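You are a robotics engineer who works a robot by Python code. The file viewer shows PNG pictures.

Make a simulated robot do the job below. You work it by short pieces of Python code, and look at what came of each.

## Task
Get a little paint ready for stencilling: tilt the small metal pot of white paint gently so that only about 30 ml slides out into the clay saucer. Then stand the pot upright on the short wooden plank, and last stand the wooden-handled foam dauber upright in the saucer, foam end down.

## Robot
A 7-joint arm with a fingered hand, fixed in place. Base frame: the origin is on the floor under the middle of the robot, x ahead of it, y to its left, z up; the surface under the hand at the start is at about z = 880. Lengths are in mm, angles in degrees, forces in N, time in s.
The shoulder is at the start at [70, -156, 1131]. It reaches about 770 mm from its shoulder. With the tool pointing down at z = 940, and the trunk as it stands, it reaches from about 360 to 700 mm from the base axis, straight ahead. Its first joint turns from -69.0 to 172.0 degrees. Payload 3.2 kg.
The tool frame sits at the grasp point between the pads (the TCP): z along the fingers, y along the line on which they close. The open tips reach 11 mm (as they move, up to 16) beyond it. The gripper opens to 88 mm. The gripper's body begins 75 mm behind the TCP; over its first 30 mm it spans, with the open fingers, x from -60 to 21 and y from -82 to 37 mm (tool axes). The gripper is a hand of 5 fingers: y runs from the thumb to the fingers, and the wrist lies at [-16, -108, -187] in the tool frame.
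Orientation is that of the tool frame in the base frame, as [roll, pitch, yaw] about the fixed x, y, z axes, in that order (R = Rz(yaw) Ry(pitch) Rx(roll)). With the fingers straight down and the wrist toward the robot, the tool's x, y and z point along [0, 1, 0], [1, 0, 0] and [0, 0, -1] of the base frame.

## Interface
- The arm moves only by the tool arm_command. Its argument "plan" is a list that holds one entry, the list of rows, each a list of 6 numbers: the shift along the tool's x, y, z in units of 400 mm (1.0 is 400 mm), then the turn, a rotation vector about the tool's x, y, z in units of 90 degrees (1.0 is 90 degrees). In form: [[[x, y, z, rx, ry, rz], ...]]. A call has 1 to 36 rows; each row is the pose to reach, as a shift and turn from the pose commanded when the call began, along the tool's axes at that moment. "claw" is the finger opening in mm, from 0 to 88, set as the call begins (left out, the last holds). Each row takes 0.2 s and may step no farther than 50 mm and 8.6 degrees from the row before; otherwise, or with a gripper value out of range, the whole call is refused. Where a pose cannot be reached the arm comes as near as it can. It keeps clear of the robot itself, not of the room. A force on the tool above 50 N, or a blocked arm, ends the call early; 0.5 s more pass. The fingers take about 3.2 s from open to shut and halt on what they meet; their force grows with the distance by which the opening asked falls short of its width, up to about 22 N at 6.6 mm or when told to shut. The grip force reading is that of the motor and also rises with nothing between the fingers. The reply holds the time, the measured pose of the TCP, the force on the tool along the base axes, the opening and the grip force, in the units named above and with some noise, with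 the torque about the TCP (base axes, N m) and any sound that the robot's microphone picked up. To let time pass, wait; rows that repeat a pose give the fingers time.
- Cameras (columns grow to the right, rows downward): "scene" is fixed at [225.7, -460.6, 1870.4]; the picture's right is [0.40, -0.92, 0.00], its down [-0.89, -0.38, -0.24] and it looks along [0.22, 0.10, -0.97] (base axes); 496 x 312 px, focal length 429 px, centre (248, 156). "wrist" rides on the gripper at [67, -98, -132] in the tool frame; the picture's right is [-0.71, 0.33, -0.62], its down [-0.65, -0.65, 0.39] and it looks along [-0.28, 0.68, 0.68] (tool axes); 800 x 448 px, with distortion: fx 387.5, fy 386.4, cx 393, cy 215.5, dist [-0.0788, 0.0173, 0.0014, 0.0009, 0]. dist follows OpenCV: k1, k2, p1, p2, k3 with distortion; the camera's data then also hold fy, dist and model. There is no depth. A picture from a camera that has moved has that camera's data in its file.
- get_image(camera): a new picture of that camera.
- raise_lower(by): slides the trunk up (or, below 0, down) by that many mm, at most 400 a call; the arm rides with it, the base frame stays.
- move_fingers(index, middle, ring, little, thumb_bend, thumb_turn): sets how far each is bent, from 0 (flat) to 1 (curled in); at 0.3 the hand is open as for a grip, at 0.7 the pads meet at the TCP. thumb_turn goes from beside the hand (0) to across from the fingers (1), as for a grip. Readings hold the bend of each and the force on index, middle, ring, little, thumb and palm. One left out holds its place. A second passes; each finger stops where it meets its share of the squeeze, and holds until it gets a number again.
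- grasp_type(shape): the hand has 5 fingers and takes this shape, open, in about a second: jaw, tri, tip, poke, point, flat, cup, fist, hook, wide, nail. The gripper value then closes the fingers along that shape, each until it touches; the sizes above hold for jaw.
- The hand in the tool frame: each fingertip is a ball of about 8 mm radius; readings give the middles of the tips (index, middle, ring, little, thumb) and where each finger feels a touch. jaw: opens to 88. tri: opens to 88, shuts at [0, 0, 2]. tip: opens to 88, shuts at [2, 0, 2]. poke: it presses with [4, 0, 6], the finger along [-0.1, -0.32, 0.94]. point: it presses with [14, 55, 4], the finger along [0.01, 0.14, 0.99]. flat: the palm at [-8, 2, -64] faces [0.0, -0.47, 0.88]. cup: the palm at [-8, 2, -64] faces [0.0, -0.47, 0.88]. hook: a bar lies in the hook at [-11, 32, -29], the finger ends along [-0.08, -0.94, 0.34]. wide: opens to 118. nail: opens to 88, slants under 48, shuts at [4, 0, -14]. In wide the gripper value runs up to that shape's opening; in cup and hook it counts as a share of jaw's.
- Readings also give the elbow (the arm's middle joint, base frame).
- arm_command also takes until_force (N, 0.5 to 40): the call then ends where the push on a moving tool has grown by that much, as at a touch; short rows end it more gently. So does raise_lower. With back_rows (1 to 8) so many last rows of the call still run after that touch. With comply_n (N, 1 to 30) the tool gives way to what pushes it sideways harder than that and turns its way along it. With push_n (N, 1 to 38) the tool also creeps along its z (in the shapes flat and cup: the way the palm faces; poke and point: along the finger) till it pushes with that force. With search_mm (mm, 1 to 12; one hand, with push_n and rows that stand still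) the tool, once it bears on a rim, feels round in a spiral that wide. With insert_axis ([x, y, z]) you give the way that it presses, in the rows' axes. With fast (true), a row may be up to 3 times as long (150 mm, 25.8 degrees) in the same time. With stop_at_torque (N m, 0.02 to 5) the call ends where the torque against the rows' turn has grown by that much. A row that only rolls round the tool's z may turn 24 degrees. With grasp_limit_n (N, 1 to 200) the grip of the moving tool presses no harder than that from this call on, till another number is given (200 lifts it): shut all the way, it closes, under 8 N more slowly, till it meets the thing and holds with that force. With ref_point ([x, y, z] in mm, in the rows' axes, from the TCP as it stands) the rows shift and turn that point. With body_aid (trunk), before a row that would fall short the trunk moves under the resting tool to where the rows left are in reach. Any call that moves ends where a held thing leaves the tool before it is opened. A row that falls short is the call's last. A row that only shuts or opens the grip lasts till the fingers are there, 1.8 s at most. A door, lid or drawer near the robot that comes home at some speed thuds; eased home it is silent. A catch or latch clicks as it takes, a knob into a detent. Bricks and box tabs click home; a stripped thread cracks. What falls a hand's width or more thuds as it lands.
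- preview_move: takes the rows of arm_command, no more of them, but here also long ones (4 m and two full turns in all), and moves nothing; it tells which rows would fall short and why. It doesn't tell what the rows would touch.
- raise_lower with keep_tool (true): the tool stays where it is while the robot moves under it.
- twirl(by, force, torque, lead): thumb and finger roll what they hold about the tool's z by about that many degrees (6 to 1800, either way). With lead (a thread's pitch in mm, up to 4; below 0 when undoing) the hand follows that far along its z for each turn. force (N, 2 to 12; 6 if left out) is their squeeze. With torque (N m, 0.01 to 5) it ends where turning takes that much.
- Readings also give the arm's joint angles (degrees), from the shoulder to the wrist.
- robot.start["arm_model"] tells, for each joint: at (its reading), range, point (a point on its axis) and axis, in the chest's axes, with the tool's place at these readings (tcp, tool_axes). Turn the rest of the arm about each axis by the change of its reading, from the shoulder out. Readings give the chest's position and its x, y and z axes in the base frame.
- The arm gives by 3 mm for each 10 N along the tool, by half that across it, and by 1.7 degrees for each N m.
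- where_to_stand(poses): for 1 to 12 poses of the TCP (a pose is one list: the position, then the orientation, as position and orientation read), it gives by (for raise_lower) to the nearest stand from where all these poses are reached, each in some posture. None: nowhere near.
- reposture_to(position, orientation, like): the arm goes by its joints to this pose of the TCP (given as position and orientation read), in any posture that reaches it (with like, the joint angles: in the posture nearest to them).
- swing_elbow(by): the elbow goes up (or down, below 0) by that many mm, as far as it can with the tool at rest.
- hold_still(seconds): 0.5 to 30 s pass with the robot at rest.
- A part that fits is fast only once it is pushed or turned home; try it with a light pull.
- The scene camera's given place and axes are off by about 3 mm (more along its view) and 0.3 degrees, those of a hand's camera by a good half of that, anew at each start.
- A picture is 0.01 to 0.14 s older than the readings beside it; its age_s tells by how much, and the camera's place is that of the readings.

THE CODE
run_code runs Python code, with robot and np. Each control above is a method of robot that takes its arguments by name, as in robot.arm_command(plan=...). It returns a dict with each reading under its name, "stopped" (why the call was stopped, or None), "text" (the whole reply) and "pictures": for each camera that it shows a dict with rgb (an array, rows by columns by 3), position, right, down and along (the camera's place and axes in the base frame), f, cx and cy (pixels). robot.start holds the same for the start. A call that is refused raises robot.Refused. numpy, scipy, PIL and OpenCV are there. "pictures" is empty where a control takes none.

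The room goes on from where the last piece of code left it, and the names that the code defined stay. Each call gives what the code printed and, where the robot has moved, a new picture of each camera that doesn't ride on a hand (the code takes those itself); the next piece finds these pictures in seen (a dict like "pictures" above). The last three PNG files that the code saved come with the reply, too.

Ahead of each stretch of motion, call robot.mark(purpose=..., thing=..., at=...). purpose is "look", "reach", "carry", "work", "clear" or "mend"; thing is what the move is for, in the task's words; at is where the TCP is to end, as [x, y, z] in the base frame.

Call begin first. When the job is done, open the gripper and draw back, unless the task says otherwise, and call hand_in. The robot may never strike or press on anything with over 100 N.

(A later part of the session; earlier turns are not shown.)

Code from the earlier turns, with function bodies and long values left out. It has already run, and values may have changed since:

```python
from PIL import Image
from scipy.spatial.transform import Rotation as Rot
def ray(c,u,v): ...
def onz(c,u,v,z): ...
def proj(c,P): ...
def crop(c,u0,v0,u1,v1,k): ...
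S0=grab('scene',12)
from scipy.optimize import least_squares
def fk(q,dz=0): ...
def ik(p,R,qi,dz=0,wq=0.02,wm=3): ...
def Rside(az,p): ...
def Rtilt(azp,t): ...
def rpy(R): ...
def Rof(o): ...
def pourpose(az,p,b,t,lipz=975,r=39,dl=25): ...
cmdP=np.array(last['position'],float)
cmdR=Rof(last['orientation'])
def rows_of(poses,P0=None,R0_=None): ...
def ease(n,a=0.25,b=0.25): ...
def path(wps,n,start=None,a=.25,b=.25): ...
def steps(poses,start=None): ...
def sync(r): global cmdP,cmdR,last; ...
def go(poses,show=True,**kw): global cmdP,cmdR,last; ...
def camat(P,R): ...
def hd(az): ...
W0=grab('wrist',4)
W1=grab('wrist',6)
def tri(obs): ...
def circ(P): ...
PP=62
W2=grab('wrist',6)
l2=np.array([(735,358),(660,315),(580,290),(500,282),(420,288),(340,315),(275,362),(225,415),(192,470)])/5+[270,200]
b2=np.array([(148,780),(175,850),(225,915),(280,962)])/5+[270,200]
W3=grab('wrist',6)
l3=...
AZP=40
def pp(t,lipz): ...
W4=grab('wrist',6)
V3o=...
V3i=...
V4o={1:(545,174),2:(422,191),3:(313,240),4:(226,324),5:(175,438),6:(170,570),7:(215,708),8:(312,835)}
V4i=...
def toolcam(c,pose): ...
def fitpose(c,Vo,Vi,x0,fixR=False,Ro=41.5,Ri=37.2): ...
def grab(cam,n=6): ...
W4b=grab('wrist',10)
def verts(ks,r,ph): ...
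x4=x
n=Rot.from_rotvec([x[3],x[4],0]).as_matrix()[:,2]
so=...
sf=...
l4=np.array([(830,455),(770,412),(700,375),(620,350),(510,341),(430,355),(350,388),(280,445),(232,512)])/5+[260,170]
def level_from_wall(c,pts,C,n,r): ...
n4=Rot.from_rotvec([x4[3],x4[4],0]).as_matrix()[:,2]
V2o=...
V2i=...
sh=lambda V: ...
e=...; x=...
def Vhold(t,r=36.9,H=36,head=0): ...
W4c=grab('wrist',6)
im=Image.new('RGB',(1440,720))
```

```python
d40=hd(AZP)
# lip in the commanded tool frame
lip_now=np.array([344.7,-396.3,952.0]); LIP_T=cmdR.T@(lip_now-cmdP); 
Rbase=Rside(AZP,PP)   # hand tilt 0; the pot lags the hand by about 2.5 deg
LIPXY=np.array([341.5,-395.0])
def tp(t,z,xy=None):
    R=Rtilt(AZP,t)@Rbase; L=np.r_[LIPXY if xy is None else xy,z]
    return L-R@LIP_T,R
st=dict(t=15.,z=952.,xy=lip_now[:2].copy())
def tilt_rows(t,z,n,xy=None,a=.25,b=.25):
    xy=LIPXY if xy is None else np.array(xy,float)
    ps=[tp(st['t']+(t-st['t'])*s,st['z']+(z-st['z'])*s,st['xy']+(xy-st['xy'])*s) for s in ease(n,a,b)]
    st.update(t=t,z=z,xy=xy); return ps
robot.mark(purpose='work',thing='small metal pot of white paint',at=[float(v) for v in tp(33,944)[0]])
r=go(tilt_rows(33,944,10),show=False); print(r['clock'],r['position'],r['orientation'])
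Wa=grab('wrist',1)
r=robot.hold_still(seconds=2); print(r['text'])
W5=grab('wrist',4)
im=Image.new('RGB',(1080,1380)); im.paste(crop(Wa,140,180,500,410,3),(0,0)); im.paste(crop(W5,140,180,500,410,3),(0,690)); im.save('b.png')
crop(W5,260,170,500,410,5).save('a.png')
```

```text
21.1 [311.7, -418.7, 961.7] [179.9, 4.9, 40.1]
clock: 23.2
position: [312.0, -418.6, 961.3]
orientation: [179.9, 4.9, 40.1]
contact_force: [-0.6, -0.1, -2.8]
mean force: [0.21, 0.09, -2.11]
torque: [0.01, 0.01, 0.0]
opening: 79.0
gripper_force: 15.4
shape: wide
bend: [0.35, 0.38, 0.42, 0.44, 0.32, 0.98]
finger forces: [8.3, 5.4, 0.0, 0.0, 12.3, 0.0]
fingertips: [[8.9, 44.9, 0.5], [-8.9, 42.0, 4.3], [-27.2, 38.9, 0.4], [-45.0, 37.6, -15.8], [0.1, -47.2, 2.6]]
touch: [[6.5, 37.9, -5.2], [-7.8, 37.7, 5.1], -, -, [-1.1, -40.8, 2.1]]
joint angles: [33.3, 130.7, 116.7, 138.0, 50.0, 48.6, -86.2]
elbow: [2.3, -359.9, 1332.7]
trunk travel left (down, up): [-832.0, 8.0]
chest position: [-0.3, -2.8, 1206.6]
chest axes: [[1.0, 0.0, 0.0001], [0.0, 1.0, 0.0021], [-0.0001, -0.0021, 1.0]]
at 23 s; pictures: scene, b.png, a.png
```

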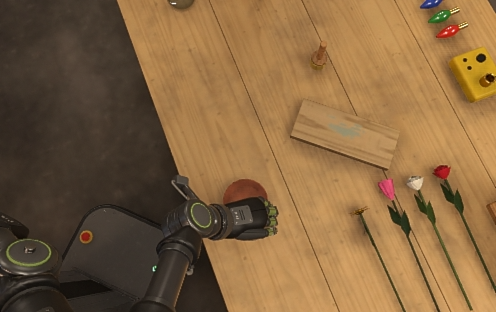

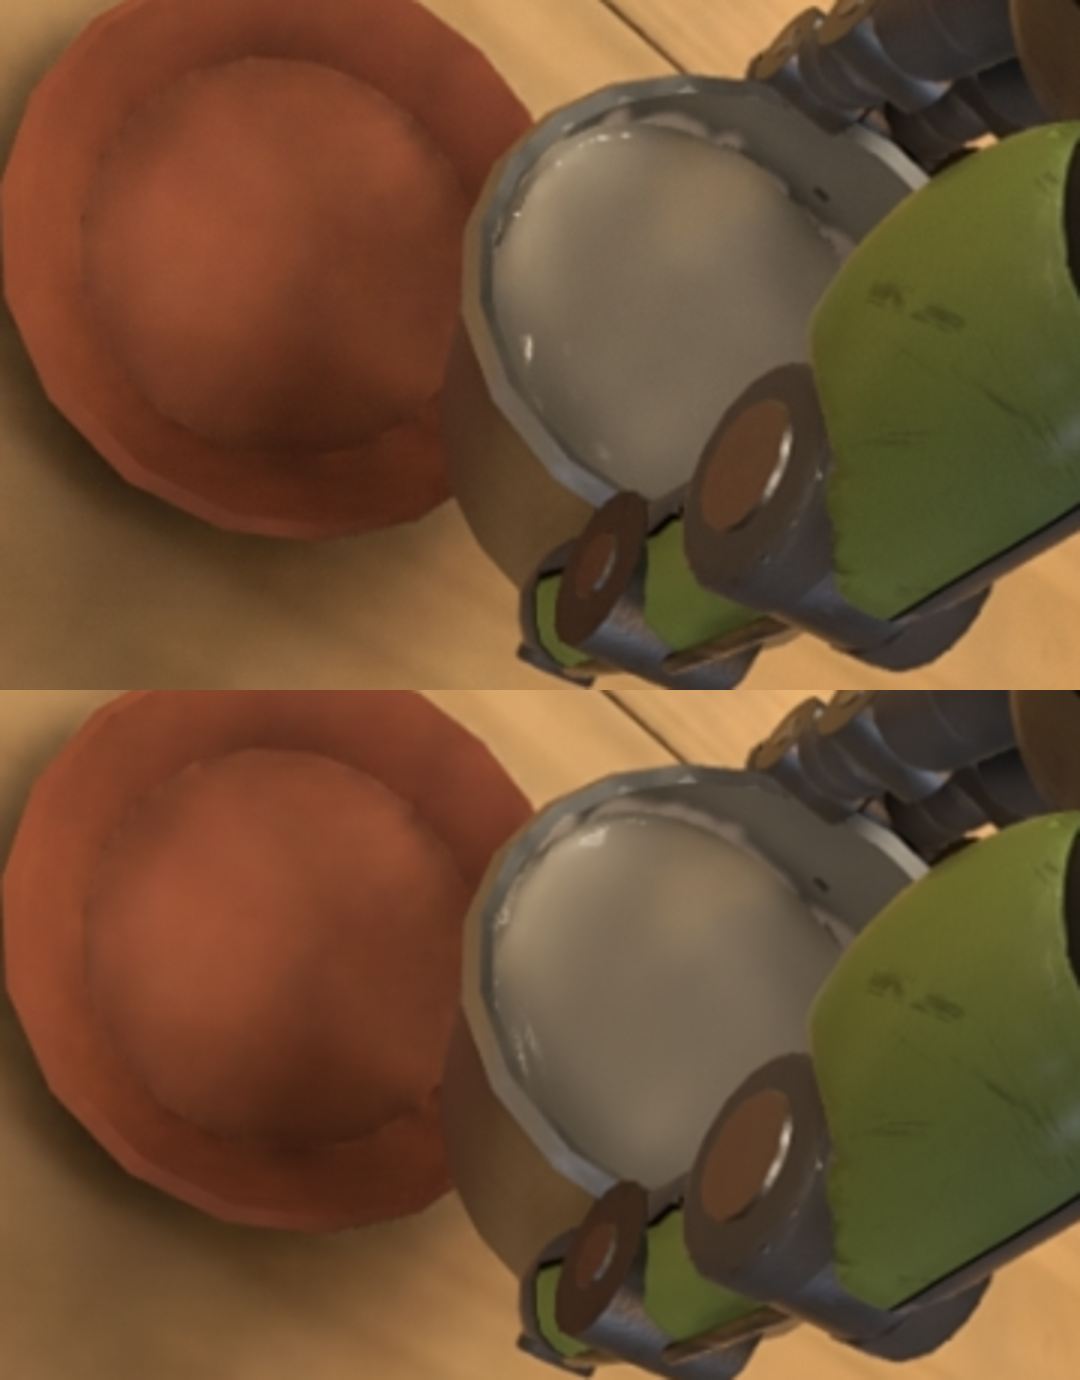

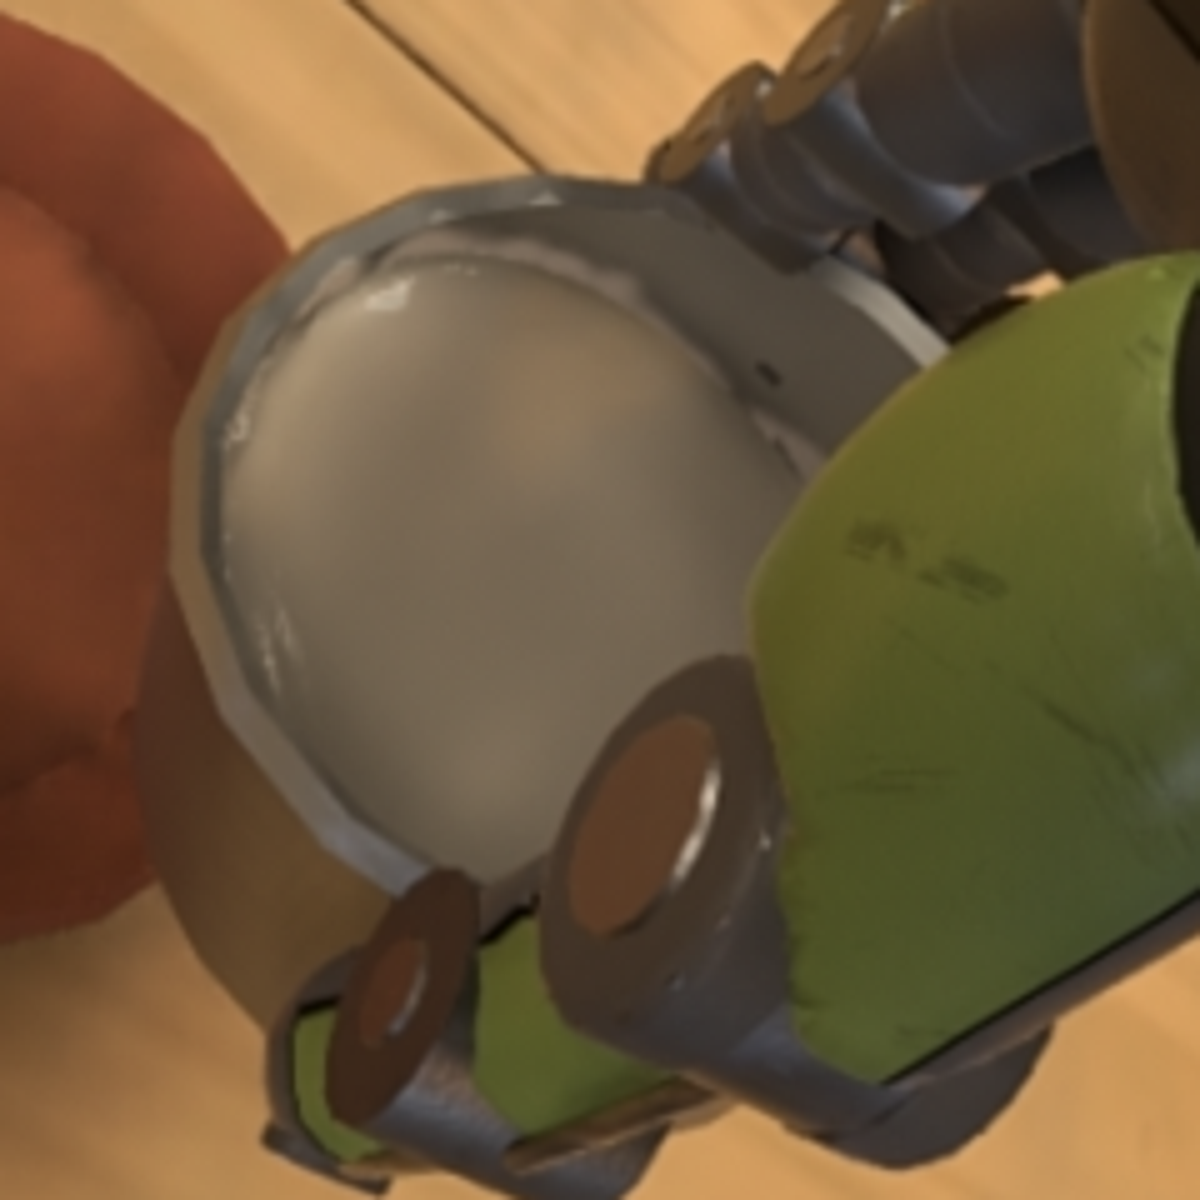

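```python
from scipy.ndimage import map_coordinates, gaussian_filter
def edge(c,p,nrm,L=5,tan=2):
    img=c['rgb'].astype(float); nrm=np.array(nrm,float); nrm/=np.linalg.norm(nrm); tg=np.array([-nrm[1],nrm[0]])
    s=np.arange(-L,L+.01,.1); prof=0
    for k in range(-tan,tan+1):
        Q=np.array(p)+np.outer(s,nrm)+k*tg-0.5
        prof=prof+np.stack([map_coordinates(img[:,:,j],[Q[:,1],Q[:,0]],order=1) for j in range(3)],1)
    g=np.linalg.norm(gaussian_filter(prof/(2*tan+1),(7,0),order=(1,0),mode='nearest'),axis=1)
    i=np.argmax(g); return s[i],g[i]*10
W5b=grab('wrist',4)
pr=[((291,320),(1,0)),((301,358),(1,-.6)),((294,272),(1,0)),((345,208),(0.2,1)),((380,205),(0,1)),((314,226),(.7,.7))]
for nm,c in (('W3',W3),('W4',W4),('Wa',Wa),('W5',W5),('W5b',W5b)):
    print(nm,[np.round(edge(c,p,n_,6),1).tolist() for p,n_ in pr])
```

```text
W3 [[-4.4, 5.3], [-4.7, 4.2], [-2.2, 28.5], [-2.2, 45.0], [-3.1, 53.1], [-1.6, 54.1]]
W4 [[-1.7, 8.0], [-0.3, 7.8], [0.1, 12.0], [0.4, 32.3], [0.8, 46.7], [0.5, 16.6]]
Wa [[-4.9, 4.2], [-3.0, 30.7], [0.1, 18.2], [-0.2, 45.8], [0.8, 64.0], [-0.5, 15.2]]
W5 [[-4.9, 4.2], [-2.9, 31.2], [0.1, 18.5], [-0.2, 46.3], [0.8, 64.9], [-0.5, 16.1]]
W5b [[-4.9, 4.5], [-2.2, 28.4], [1.2, 20.4], [-1.2, 44.2], [-0.5, 63.0], [-0.9, 14.1]]
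at 27 s; pictures: none, as the robot has not moved
```

```python
W5c=grab('wrist',2)
print([np.round(edge(W5c,p,n_,6),1).tolist() for p,n_ in pr])
im=Image.new('RGB',(1080,1380)); im.paste(crop(W5,140,180,500,410,3),(0,0)); im.paste(crop(W5c,140,180,500,410,3),(0,690)); im.save('b.png')
crop(W5c,260,170,500,410,5).save('a.png')
```

```text
[[-4.3, 4.2], [-1.4, 28.7], [2.0, 21.6], [-0.8, 43.9], [-0.2, 65.3], [0.1, 14.0]]
at 30 s; pictures: b.png, a.png
```

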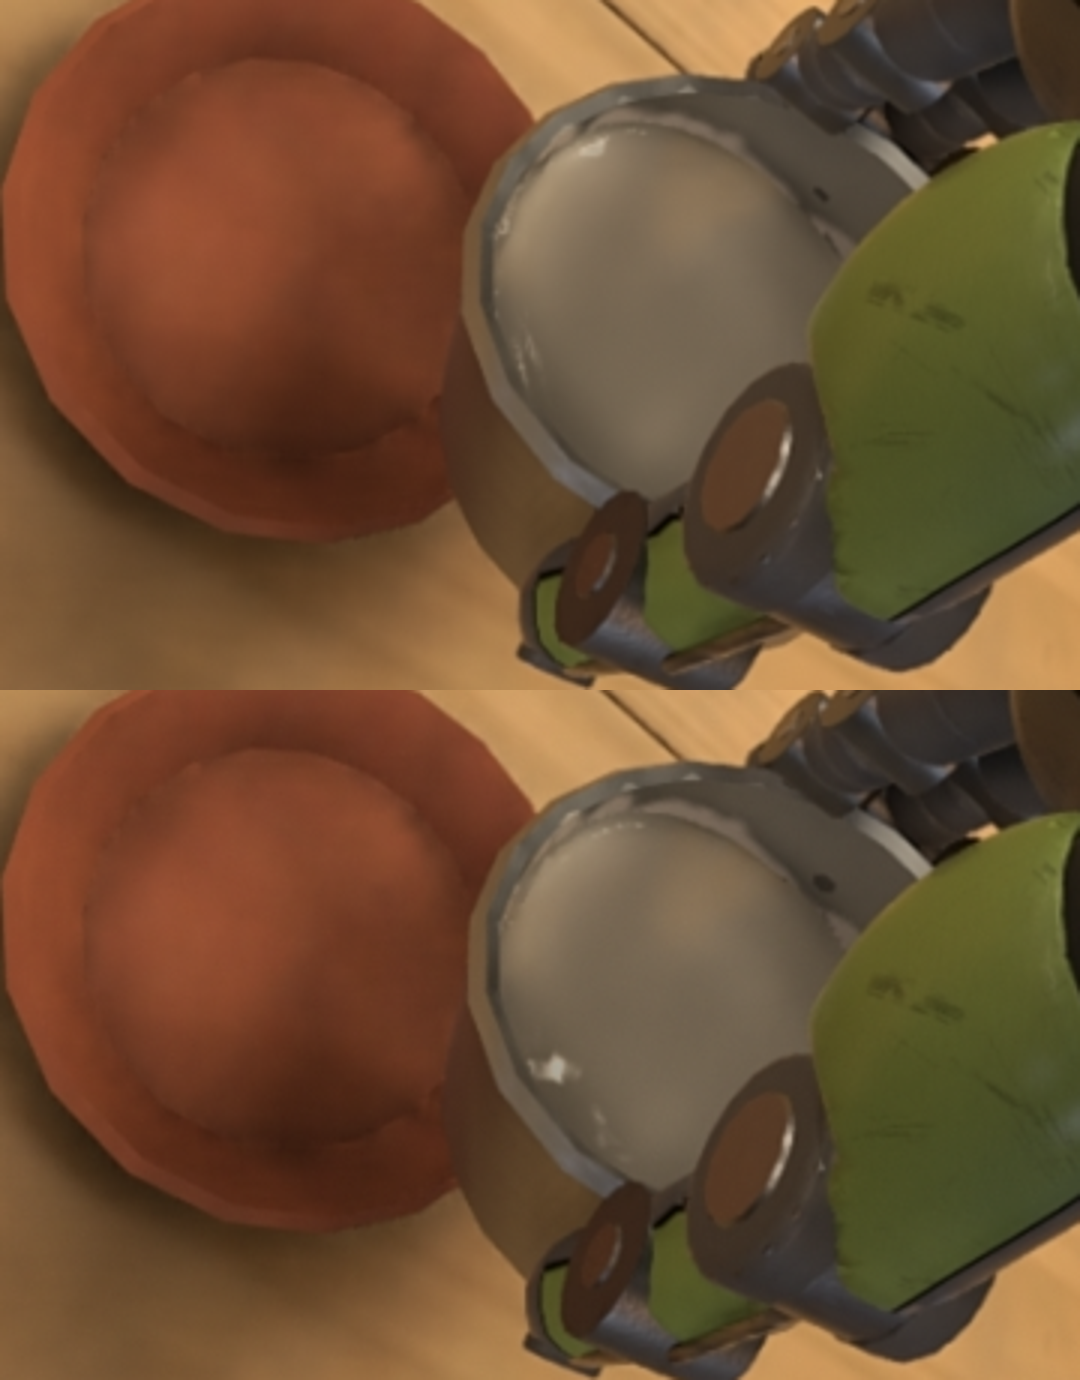

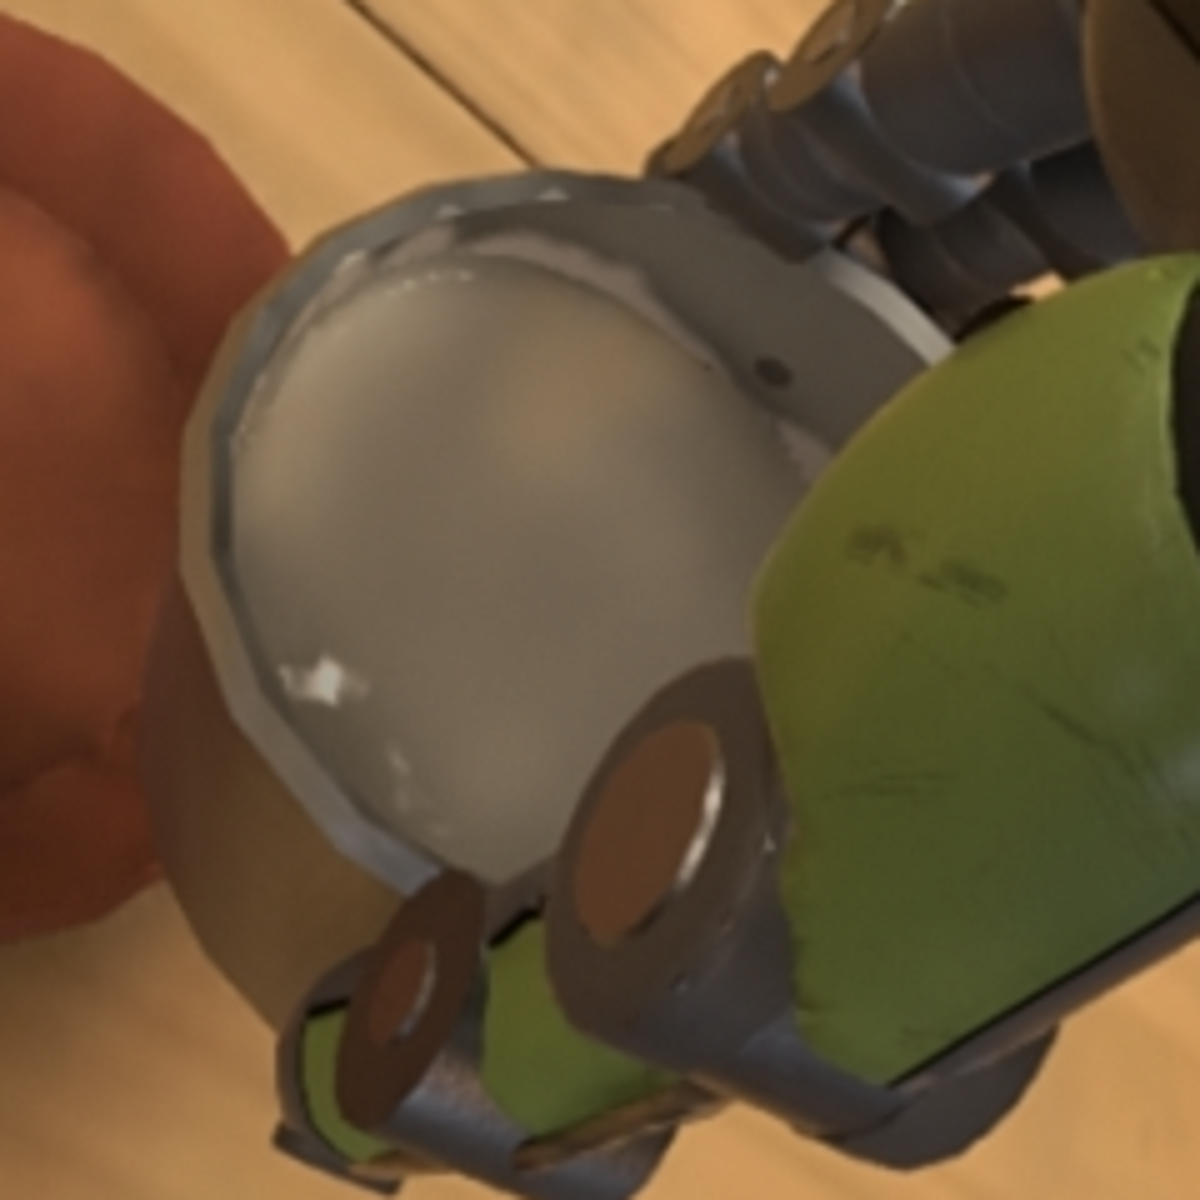

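```python
wt=[]
for i in range(3):
    r=robot.hold_still(seconds=2); wt.append(r['mean force']); print(r['clock'],r['mean force'],r['torque'],r['finger forces'])
robot.mark(purpose='work',thing='small metal pot of white paint',at=[float(v) for v in tp(42,941)[0]])
r=go(tilt_rows(42,941,10),show=False); print(r['clock'],r['position'],r['orientation'],r['joint angles'])
Wa=grab('wrist',1)
r=robot.hold_still(seconds=2); print(r['clock'],r['mean force'],r['torque'],r['finger forces'],r['touch'])
W6=grab('wrist',2)
im=Image.new('RGB',(1140,1500)); im.paste(crop(Wa,100,130,480,380,3),(0,0)); im.paste(crop(W6,100,130,480,380,3),(0,750)); im.save('b.png')
```

```text
34.8 [-0.09, 0.07, -1.9] [0.03, -0.01, 0.01] [5.1, 6.5, 0.1, 0.0, 11.4, 0.1]
36.9 [-0.11, -0.2, -1.8] [0.0, -0.03, 0.02] [5.1, 6.6, 0.0, 0.0, 11.4, 0.0]
38.9 [-0.01, -0.04, -2.11] [-0.04, 0.0, 0.0] [5.3, 6.0, 0.0, 0.1, 11.1, 0.1]
41.9 [314.0, -417.5, 963.5] [179.6, 13.8, 39.9] [29.4, 125.0, 124.1, 137.4, 51.5, 62.0, -89.3]
44.0 [0.04, -0.31, -1.97] [-0.02, -0.03, -0.02] [5.1, 6.4, 0.0, 0.0, 11.3, 0.1] [[6.7, 38.0, -6.0], [-8.2, 37.3, 5.3], None, None, [-2.2, -40.8, 2.0]]
at 44 s; pictures: scene, b.png
```

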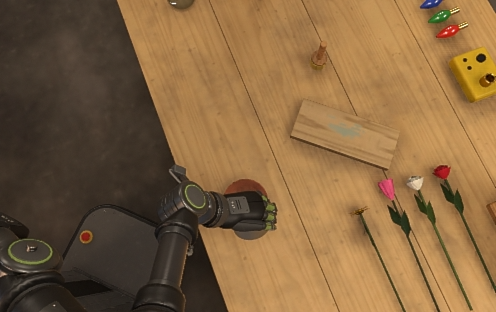

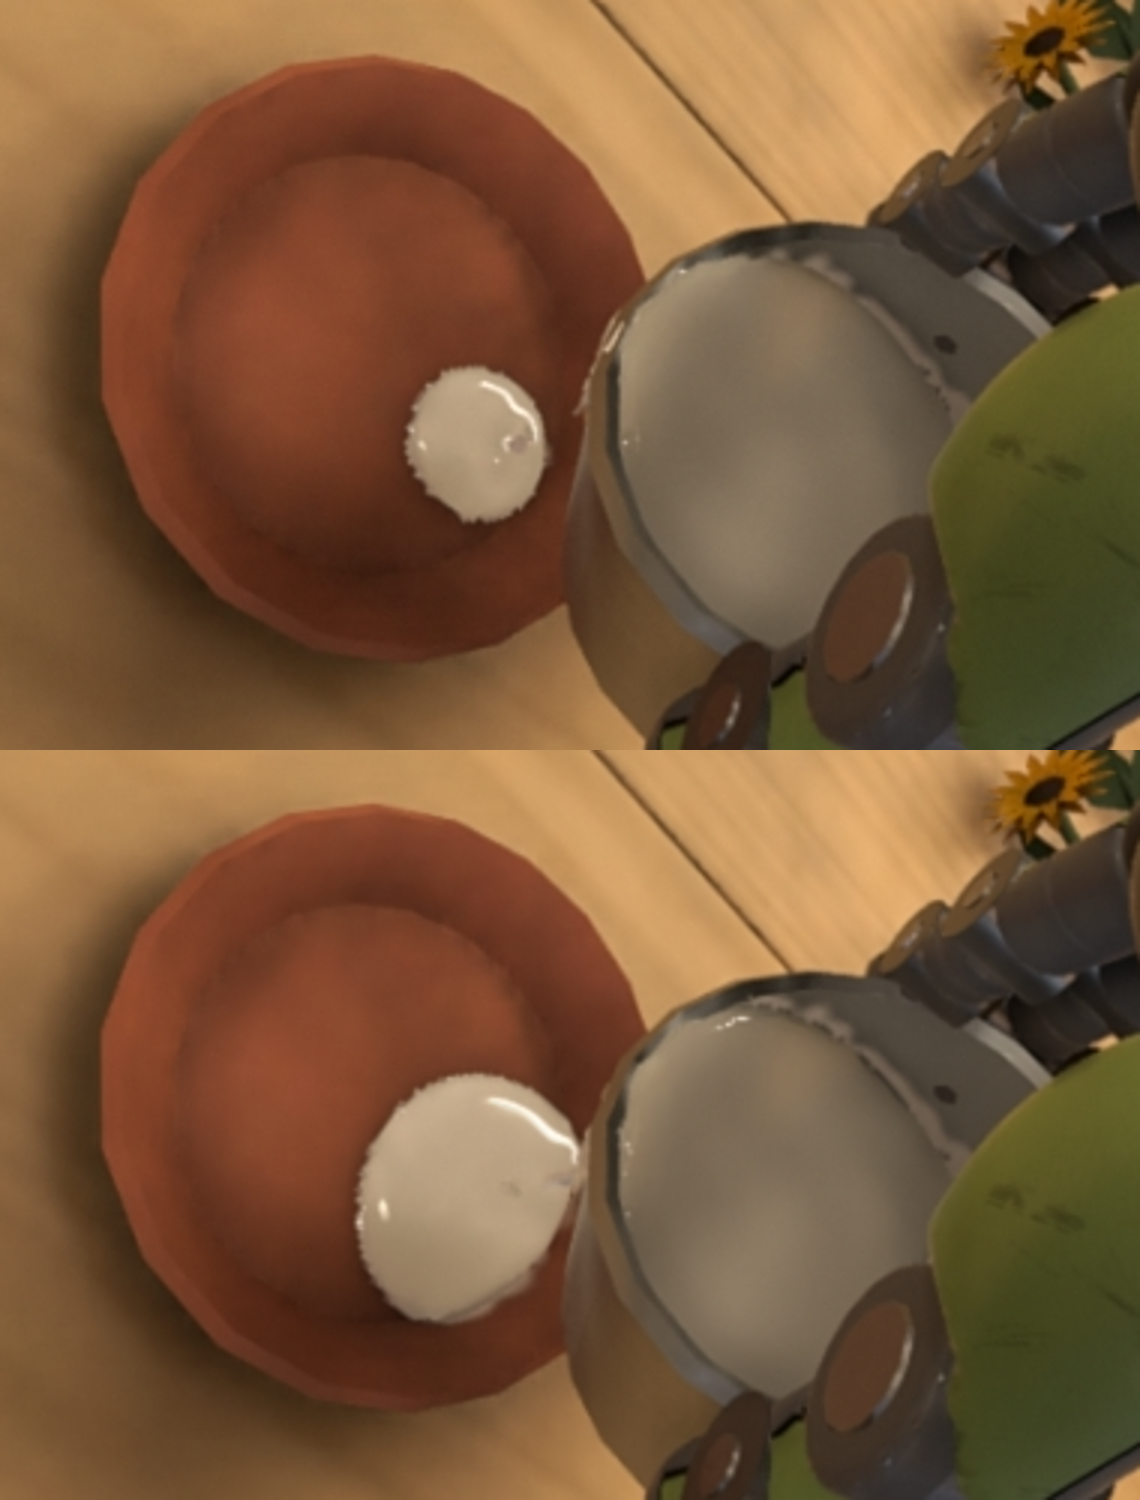

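```python
print(onz(Wa,100+478/3,130+445/3,887))
LIPXY=LIPXY+17*d40[:2]
robot.mark(purpose='work',thing='small metal pot of white paint',at=[float(v) for v in tp(44,939)[0]])
r=go(tilt_rows(44,939,6),show=False); print(r['clock'],r['position'],r['orientation'],r['joint angles'])
Wa=grab('wrist',1)
r=robot.hold_still(seconds=2); print(r['clock'],r['mean force'],r['torque'],r['finger forces'],r['touch'])
W7=grab('wrist',2)
im=Image.new('RGB',(1140,1500)); im.paste(crop(Wa,120,150,500,400,3),(0,0)); im.paste(crop(W7,120,150,500,400,3),(0,750)); im.save('b.png')
crop(W7,260,170,500,410,5).save('a.png')
```

```text
[ 327.8 -403.   887. ]
45.8 [328.2, -405.3, 963.1] [179.7, 16.2, 39.9] [29.7, 117.8, 127.3, 135.8, 51.1, 70.9, -90.9]
47.9 [0.16, -0.02, -1.93] [0.0, -0.01, 0.0] [5.1, 6.3, 0.0, 0.1, 11.2, 0.0] [[7.1, 37.9, -5.1], [-7.3, 37.9, 4.9], None, None, [-3.4, -41.7, 2.0]]
at 48 s; pictures: scene, b.png, a.png
```

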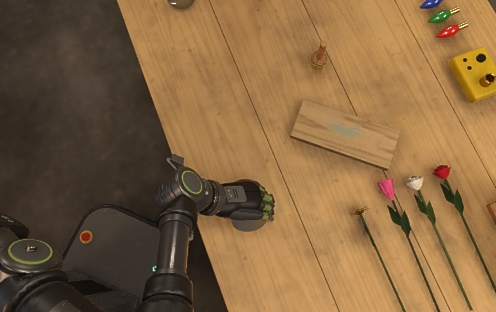

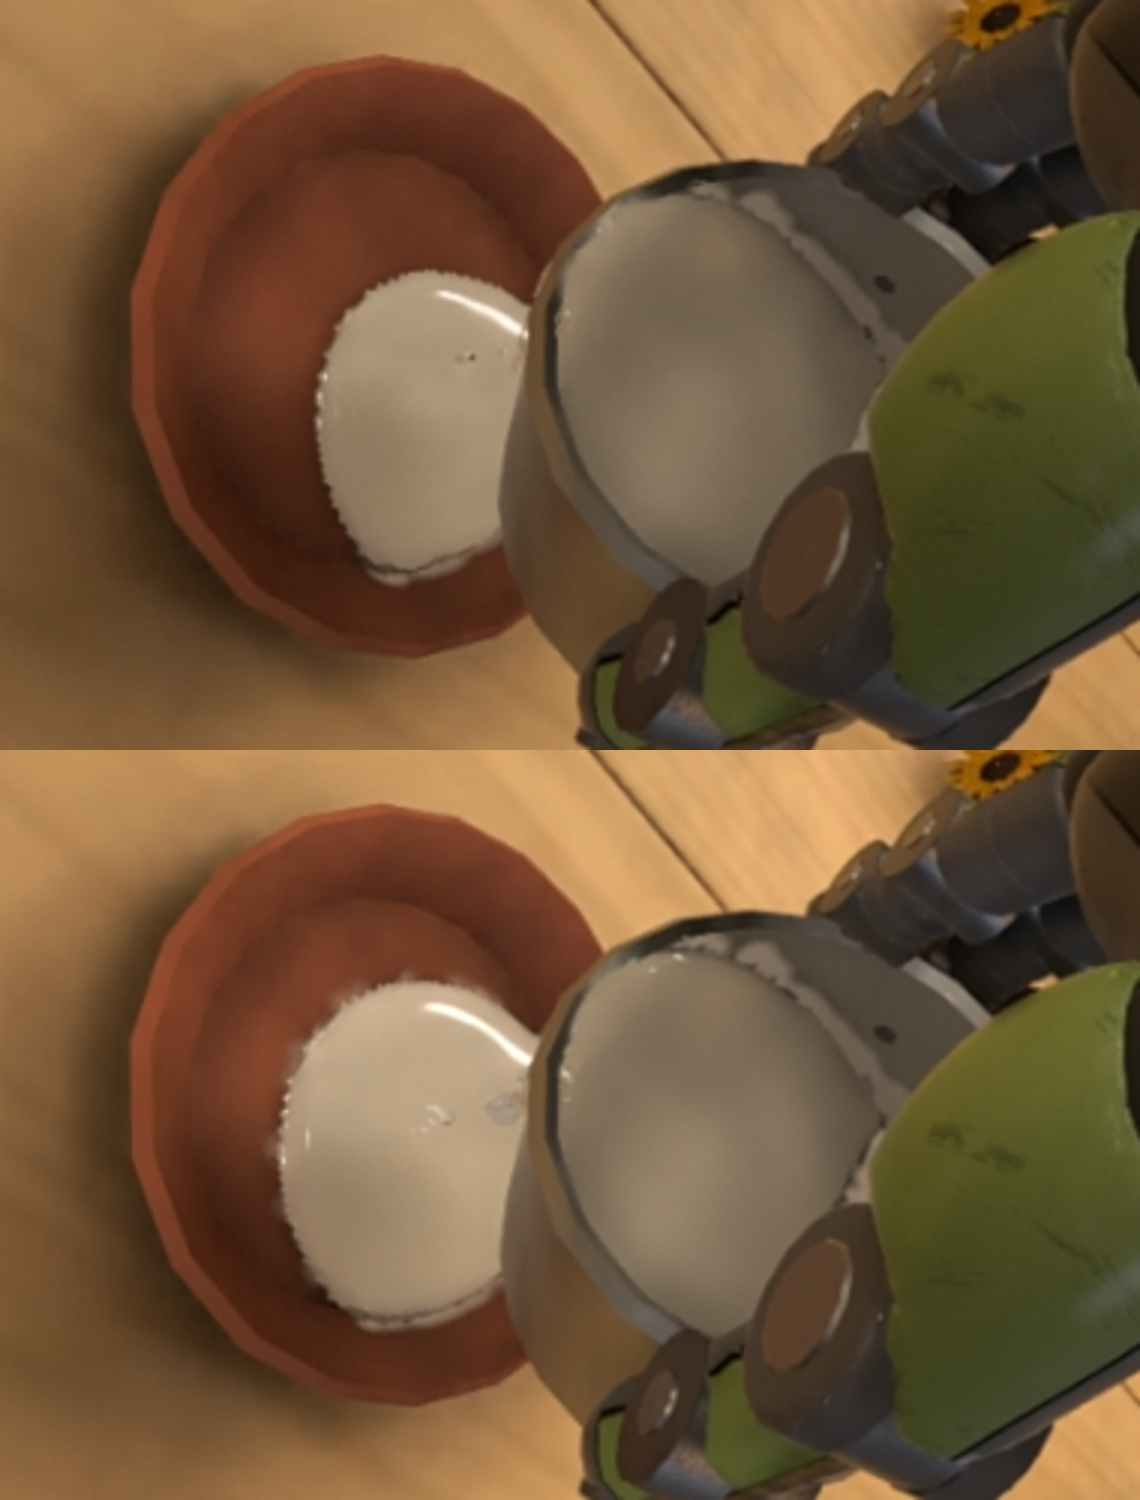

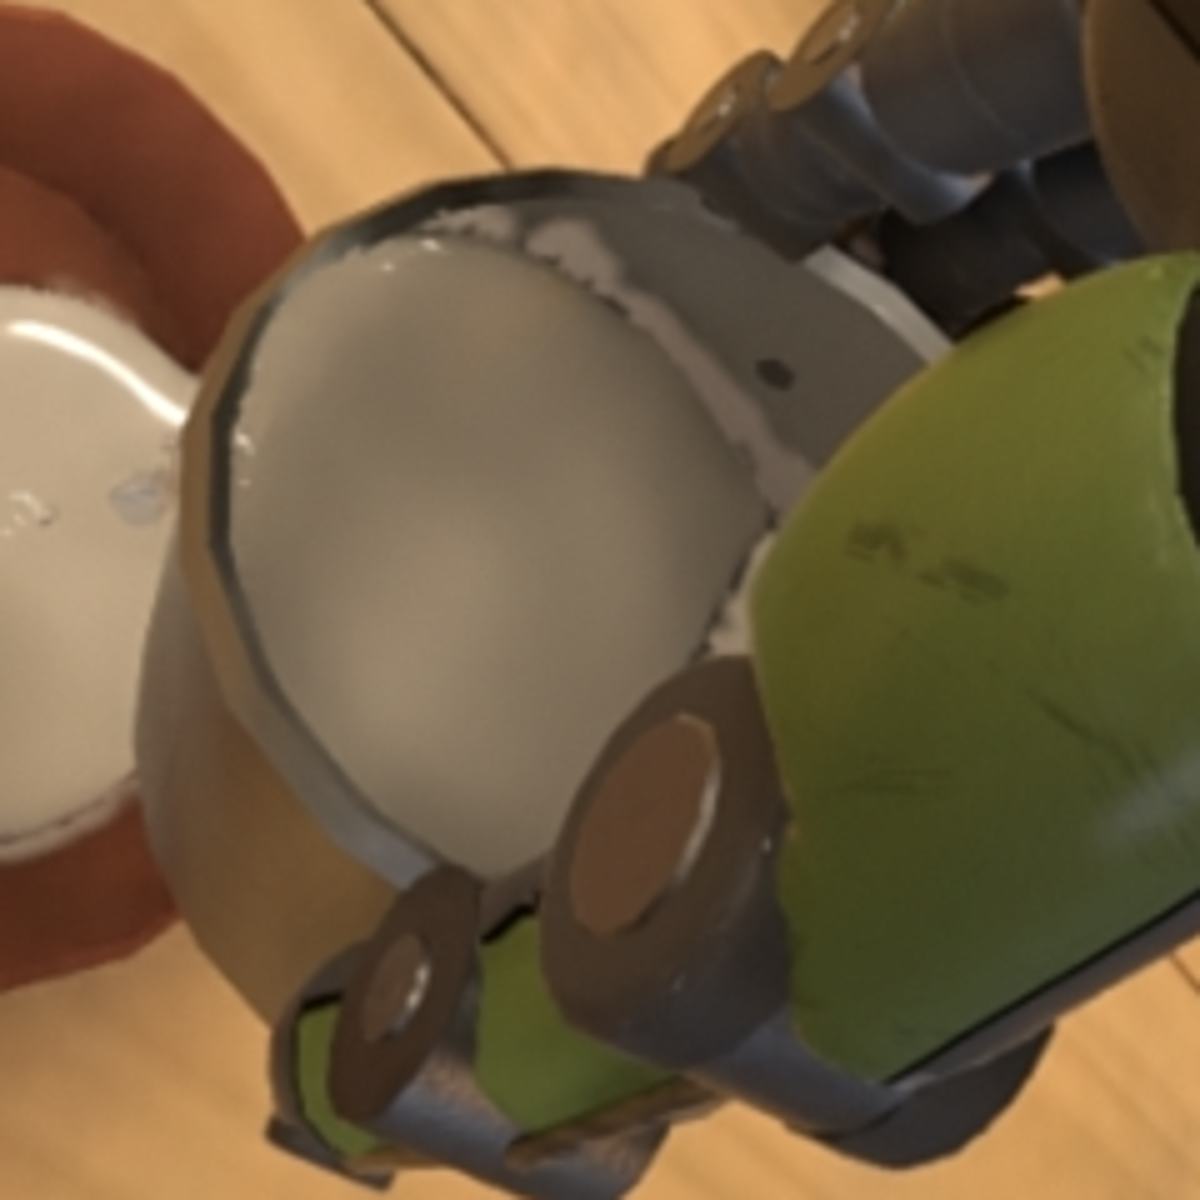

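```python
W8=grab('wrist',2)
def fitpose2(c,Vo,Vi,bs,x0,Hh,fixR=False,Ro=41.5,Ri=37.2,Rb=39.7,freeH=False):
    bs=np.array(bs)/5+[260,170]
    th=np.linspace(0,2*np.pi,1441)
    def f(x):
        R=Rot.from_rotvec([x[3],x[4],0]).as_matrix()
        e=[(proj(c,verts(list(V),rr,x[5])@R.T+x[:3])-(np.array(list(V.values()))/5+[260,170])).ravel() for V,rr in((Vo,Ro),(Vi,Ri))]
        Hx=x[6] if freeH else Hh
        Cb=x[:3]-Hx*R[:,2]; eb=[]
        for u,v in bs:
            d=ray(c,u,v); P=c['position']+d*((Cb-c['position'])@R[:,2])/(d@R[:,2]); eb.append((np.linalg.norm(P-Cb)-Rb)*3)
        return np.r_[e[0],e[1],eb,(1e4 if fixR else 0)*x[3:5],.01*(x[6]-Hh)]
    s=least_squares(f,np.r_[x0,Hh]); x=s.x
    n=Rot.from_rotvec([x[3],x[4],0]).as_matrix()[:,2]
    return x,n,np.sqrt(np.mean(s.fun**2))
def desc(x,n,e): print(x[:3],'tilt %.1f dir %.1f H %.1f e %.2f'%(np.degrees(np.arccos(n[2])),np.degrees(np.arctan2(n[1],n[0])),x[6],e))
b3=[(168,835),(195,905),(240,968),(280,1003)]
for fx in (True,False): desc(*fitpose2(W3,V3o,V3i,b3,[291,-582,920,0,0,-82],40,fx,freeH=True))
for fx in (True,False): desc(*fitpose2(W2,sh(V2o),sh(V2i),(b2-[260,170])*5,[291,-582,920,0,0,-82],40,fx,freeH=True))
b4=[(152,790),(178,890),(225,975),(268,1025)]
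desc(*fitpose2(W4,V4o,V4i,b4,x4,40,freeH=True))
V7o={1:(548,167),2:(428,184),3:(318,234),4:(232,316),5:(184,428),6:(180,562),7:(225,700),8:(322,830)}
V7i={1:(552,198),2:(445,213),4:(272,333),5:(232,435),6:(231,555),7:(270,680),8:(355,792),-2:(872,300)}
b7=[(135,740),(150,850),(200,955),(265,1028)]
for fh in (True,False):
    x7,n7,e=fitpose2(W7,V7o,V7i,b7,[330,-405,965,-.4,.5,-32],40,freeH=fh); desc(x7,n7,e)
    l7=np.array([(470,240),(540,262),(600,300),(660,360),(720,435),(768,510)])/5+[260,170]
    print(level_from_wall(W7,l7,x7[:3],n7,37).T)
    dn=np.array([0,0,-1.])+n7*n7[2]; dn/=np.linalg.norm(dn); print('inner lip',x7[:3]+37*dn,'outer',x7[:3]+41.5*dn,'bottom edge',x7[:3]+40*dn-40*n7)
    for Hi in (35,37,39):
        Cb=x7[:3]-Hi*n7
        for u,v in np.array([(768,515),(735,590),(700,655)])/5+[260,170]:
            d=ray(W7,u,v); P=W7['position']+d*((Cb-W7['position'])@n7)/(d@n7); print(Hi,P,'s',round((P-Cb)@dn,1),'r',round(np.linalg.norm(P-Cb),1))
crop(W8,140,150,440,400,5).save('a.png')
```

```text
[ 291.5 -581.7  920.1] tilt 0.0 dir 119.5 H 39.1 e 0.94
[ 291.7 -583.3  916.8] tilt 2.8 dir 117.4 H 43.2 e 0.85
[ 289.6 -584.8  917. ] tilt 0.0 dir -151.7 H 45.1 e 0.53
[ 289.5 -584.5  917.5] tilt 0.5 dir -129.1 H 43.4 e 0.52
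[ 314.7 -423.1  959.6] tilt 12.7 dir 37.7 H 47.3 e 0.43
[ 331.  -406.8  966. ] tilt 39.3 dir 39.6 H 49.6 e 0.61
[[944.4 944.8 945.  945.  945.9 947.4]
 [ -5.5 -10.6 -16.1 -23.3 -30.4 -35.7]]
inner lip [ 353.1 -388.5  942.5] outer [ 355.7 -386.3  939.7] bottom edge [ 335.3 -403.2  909.7]
35 [ 326.4 -453.5  948.1] s -14.4 r 36.0
35 [ 319.4 -444.6  947.8] s -14.1 r 25.9
35 [ 313.8 -436.8  947.3] s -13.2 r 17.9
37 [ 326.2 -455.6  946.7] s -14.7 r 37.5
37 [ 319.1 -446.6  946.4] s -14.3 r 27.2
37 [ 313.5 -438.7  945.9] s -13.4 r 19.0
39 [ 326.  -457.7  945.3] s -14.9 r 39.0
39 [ 318.9 -448.6  945.1] s -14.6 r 28.5
39 [ 313.2 -440.6  944.5] s -13.7 r 20.1
[ 331.1 -402.6  970.3] tilt 40.2 dir 34.7 H 40.0 e 0.94
[[948.  948.6 949.  949.2 950.1 951.4]
 [ -4.5  -9.  -14.1 -20.8 -27.7 -33.2]]
inner lip [ 354.3 -386.6  946.4] outer [ 357.1 -384.6  943.5] bottom edge [ 334.9 -400.   913.9]
35 [ 326.6 -450.   950.3] s -10.5 r 37.9
35 [ 319.8 -440.7  950.5] s -10.9 r 27.2
35 [ 314.5 -432.6  950.3] s -10.5 r 18.5
37 [ 326.5 -452.2  948.9] s -10.6 r 39.6
37 [ 319.6 -442.8  949.1] s -11.0 r 28.7
37 [ 314.2 -434.6  948.9] s -10.7 r 19.8
39 [ 326.3 -454.4  947.4] s -10.8 r 41.3
39 [ 319.3 -444.9  947.6] s -11.1 r 30.2
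39 [ 313.9 -436.5  947.4] s -10.8 r 21.1
at 51 s; pictures: a.png
```

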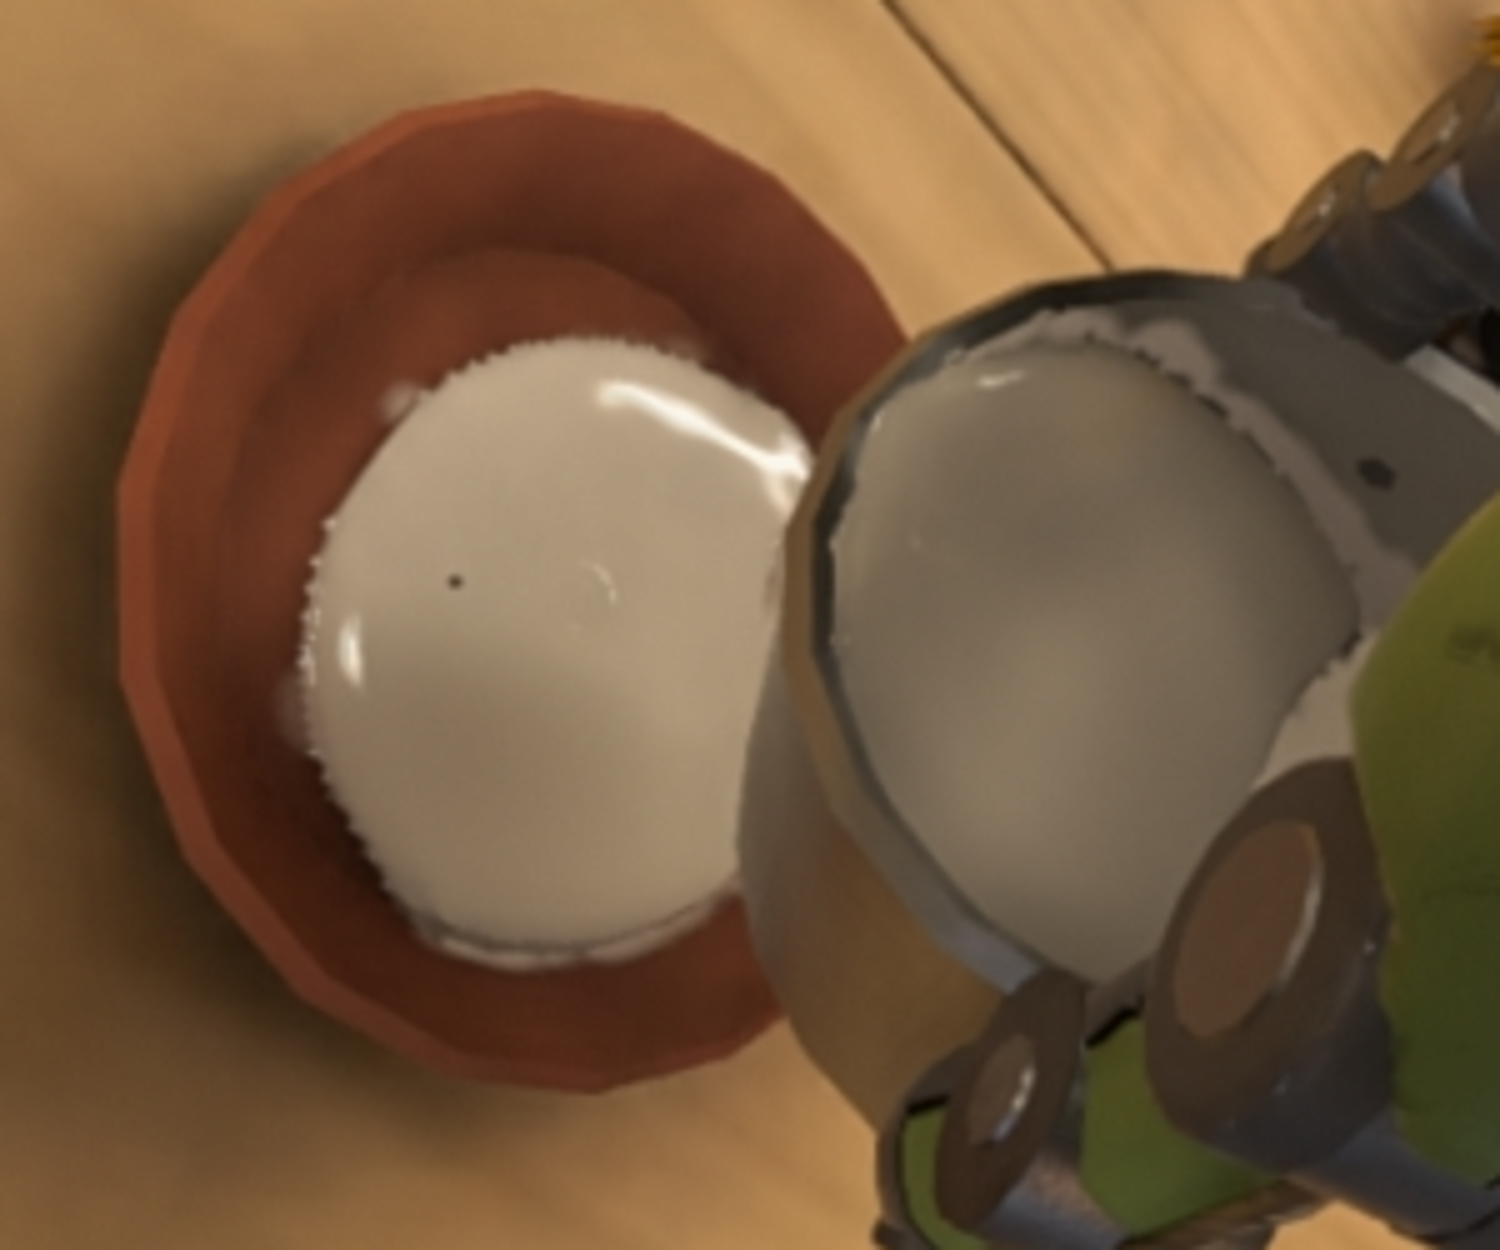

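```python
W9=grab('wrist',2)
def potvol(c,x,n,wall,bot=(),Hi=36.5,r=37.0,off=(260,170),k=5,verbose=True):
    C=x[:3]; dn=np.array([0,0,-1.])+n*n[2]; dn/=np.linalg.norm(dn); pts=[]
    for u,v in np.array(wall)/k+off:
        d=ray(c,u,v); o=c['position']-C; dp=d-n*(d@n); op=o-n*(o@n)
        A=dp@dp;B=2*op@dp;Cc=op@op-r*r
        P=o+d*(-B+np.sqrt(B*B-4*A*Cc))/(2*A); pts.append((P@dn,P@n))
    for u,v in (np.array(bot)/k+off if len(bot) else []):
        d=ray(c,u,v); o=c['position']-C; P=o+d*(-Hi-o@n)/(d@n); pts.append((P@dn,P@n))
    pts=np.array(pts); a,b=np.polyfit(pts[:,0],pts[:,1],1)
    s=np.linspace(-36.9,36.9,2001); w=2*np.sqrt(np.maximum(36.9**2-s*s,0)); V=np.sum(w*np.clip(Hi+a*s+b,0,Hi))*(s[1]-s[0])/1000
    if verbose: print('slope %.1f centre depth %.1f at lip %.1f V %.1f'%(np.degrees(np.arctan(a)),b,a*37+b,V),pts[:,1]-(a*pts[:,0]+b))
    return V
V5o={1:(548,168),2:(428,186),3:(318,236),4:(232,318),5:(184,430),6:(180,564),7:(225,702),8:(322,832)}
x5,n5,e=fitpose2(W5c,V5o,V7i,b7,[315,-420,965,-.3,.4,-32],40,freeH=True); desc(x5,n5,e)
potvol(W5c,x5,n5,[(380,272),(470,255),(560,275),(640,315),(710,368),(770,425),(805,485)])
x7,n7,e=fitpose2(W7,V7o,V7i,b7,[330,-405,965,-.4,.5,-32],40,freeH=True)
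potvol(W7,x7,n7,[(470,240),(540,262),(600,300),(660,360),(720,435),(768,510)],[(735,590),(700,655)])
x8,n8,e=fitpose2(W8,V7o,V7i,b7,[330,-405,965,-.4,.5,-32],40,freeH=True)
potvol(W8,x8,n8,[(1080,340),(1150,365),(1220,412),(1280,475),(1330,550),(1358,615)],[(1310,680),(1265,765)],off=(140,150))
so8=np.array([(862,268),(775,178),(662,112),(540,88),(405,112),(278,190),(173,320),(116,492),(120,680),(183,860),(298,1000),(443,1080),(595,1095),(725,1057)])/5+[140,150]
si8=np.array([(155,495),(158,668),(215,838),(325,972),(458,1050),(198,335),(290,205),(415,130)])/5+[140,150]
sf8=np.array([(500,250),(600,258),(680,300),(400,275),(300,350),(235,470),(218,600)])/5+[140,150]
for z in (894,897,900): print('rim',z,circ(np.array([onz(W8,u,v,z) for u,v in so8]))[:2],circ(np.array([onz(W4,u,v,z) for u,v in so]))[:2],circ(np.array([onz(W8,u,v,z) for u,v in si8]))[:2])
for z in (880,883,886): print('floor',z,circ(np.array([onz(W8,u,v,z) for u,v in sf8]))[:2],circ(np.array([onz(W4,u,v,z) for u,v in sf]))[:2])
pud=np.array([(800,430),(740,385),(660,345),(570,338),(470,365),(390,440),(330,525),(302,660),(320,770),(385,885),(440,935),(540,950),(640,935),(730,885)])/5+[140,150]
Pp=np.array([onz(W8,u,v,885) for u,v in pud]); print(circ(Pp)); print(Pp[:,:2].T)
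crop(W9,140,150,440,400,5).save('a.png')
```

```text
[ 315.5 -418.5  963.4] tilt 28.0 dir 39.1 H 49.5 e 0.67
slope 23.8 centre depth -20.5 at lip -4.1 V 68.5 [ 0.2  0.4 -0.3 -0.6 -0.4  0.8 -0.1]
slope 36.6 centre depth -26.1 at lip 1.4 V 52.5 [ 0.2  0.2  0.  -0.7 -0.3  1.   0.1 -0.5]
slope 39.0 centre depth -26.8 at lip 3.2 V 52.1 [-0.6 -0.1  0.5  0.9  1.   0.2 -0.6 -1.4]
rim 894 (array([ 345.8, -394.9]), np.float64(53.2)) (array([ 346.6, -392.8]), np.float64(53.0)) (array([ 346. , -396.6]), np.float64(51.6))
rim 897 (array([ 345.7, -392.8]), np.float64(52.3)) (array([ 345.6, -391.9]), np.float64(52.2)) (array([ 346. , -394.5]), np.float64(50.8))
rim 900 (array([ 345.6, -390.6]), np.float64(51.4)) (array([ 344.5, -390.9]), np.float64(51.5)) (array([ 345.9, -392.3]), np.float64(49.9))
floor 880 (array([ 345.2, -397. ]), np.float64(39.4)) (array([ 347.2, -393. ]), np.float64(38.2))
floor 883 (array([ 345.1, -395. ]), np.float64(38.8)) (array([ 346.2, -392.1]), np.float64(37.7))
floor 886 (array([ 345. , -392.9]), np.float64(38.2)) (array([ 345.3, -391.2]), np.float64(37.2))
(array([ 339.4, -398.4]), np.float64(34.8), array([ 3. ,  0.8, -0.2, -1.3, -1.3, -1.8, -0.4,  0.7,  1.2,  1.7,  1.9, -0.5, -1.9, -2.4]))
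[[ 360.1  366.3  371.7  372.9  370.4  363.   355.   342.2  331.4  319.1  312.8  308.3  306.5  308.7]
 [-430.1 -421.8 -410.9 -398.7 -385.7 -375.3 -367.6 -362.9 -363.1 -368.  -373.  -383.8 -396.  -408.9]]
at 54 s; pictures: a.png
```

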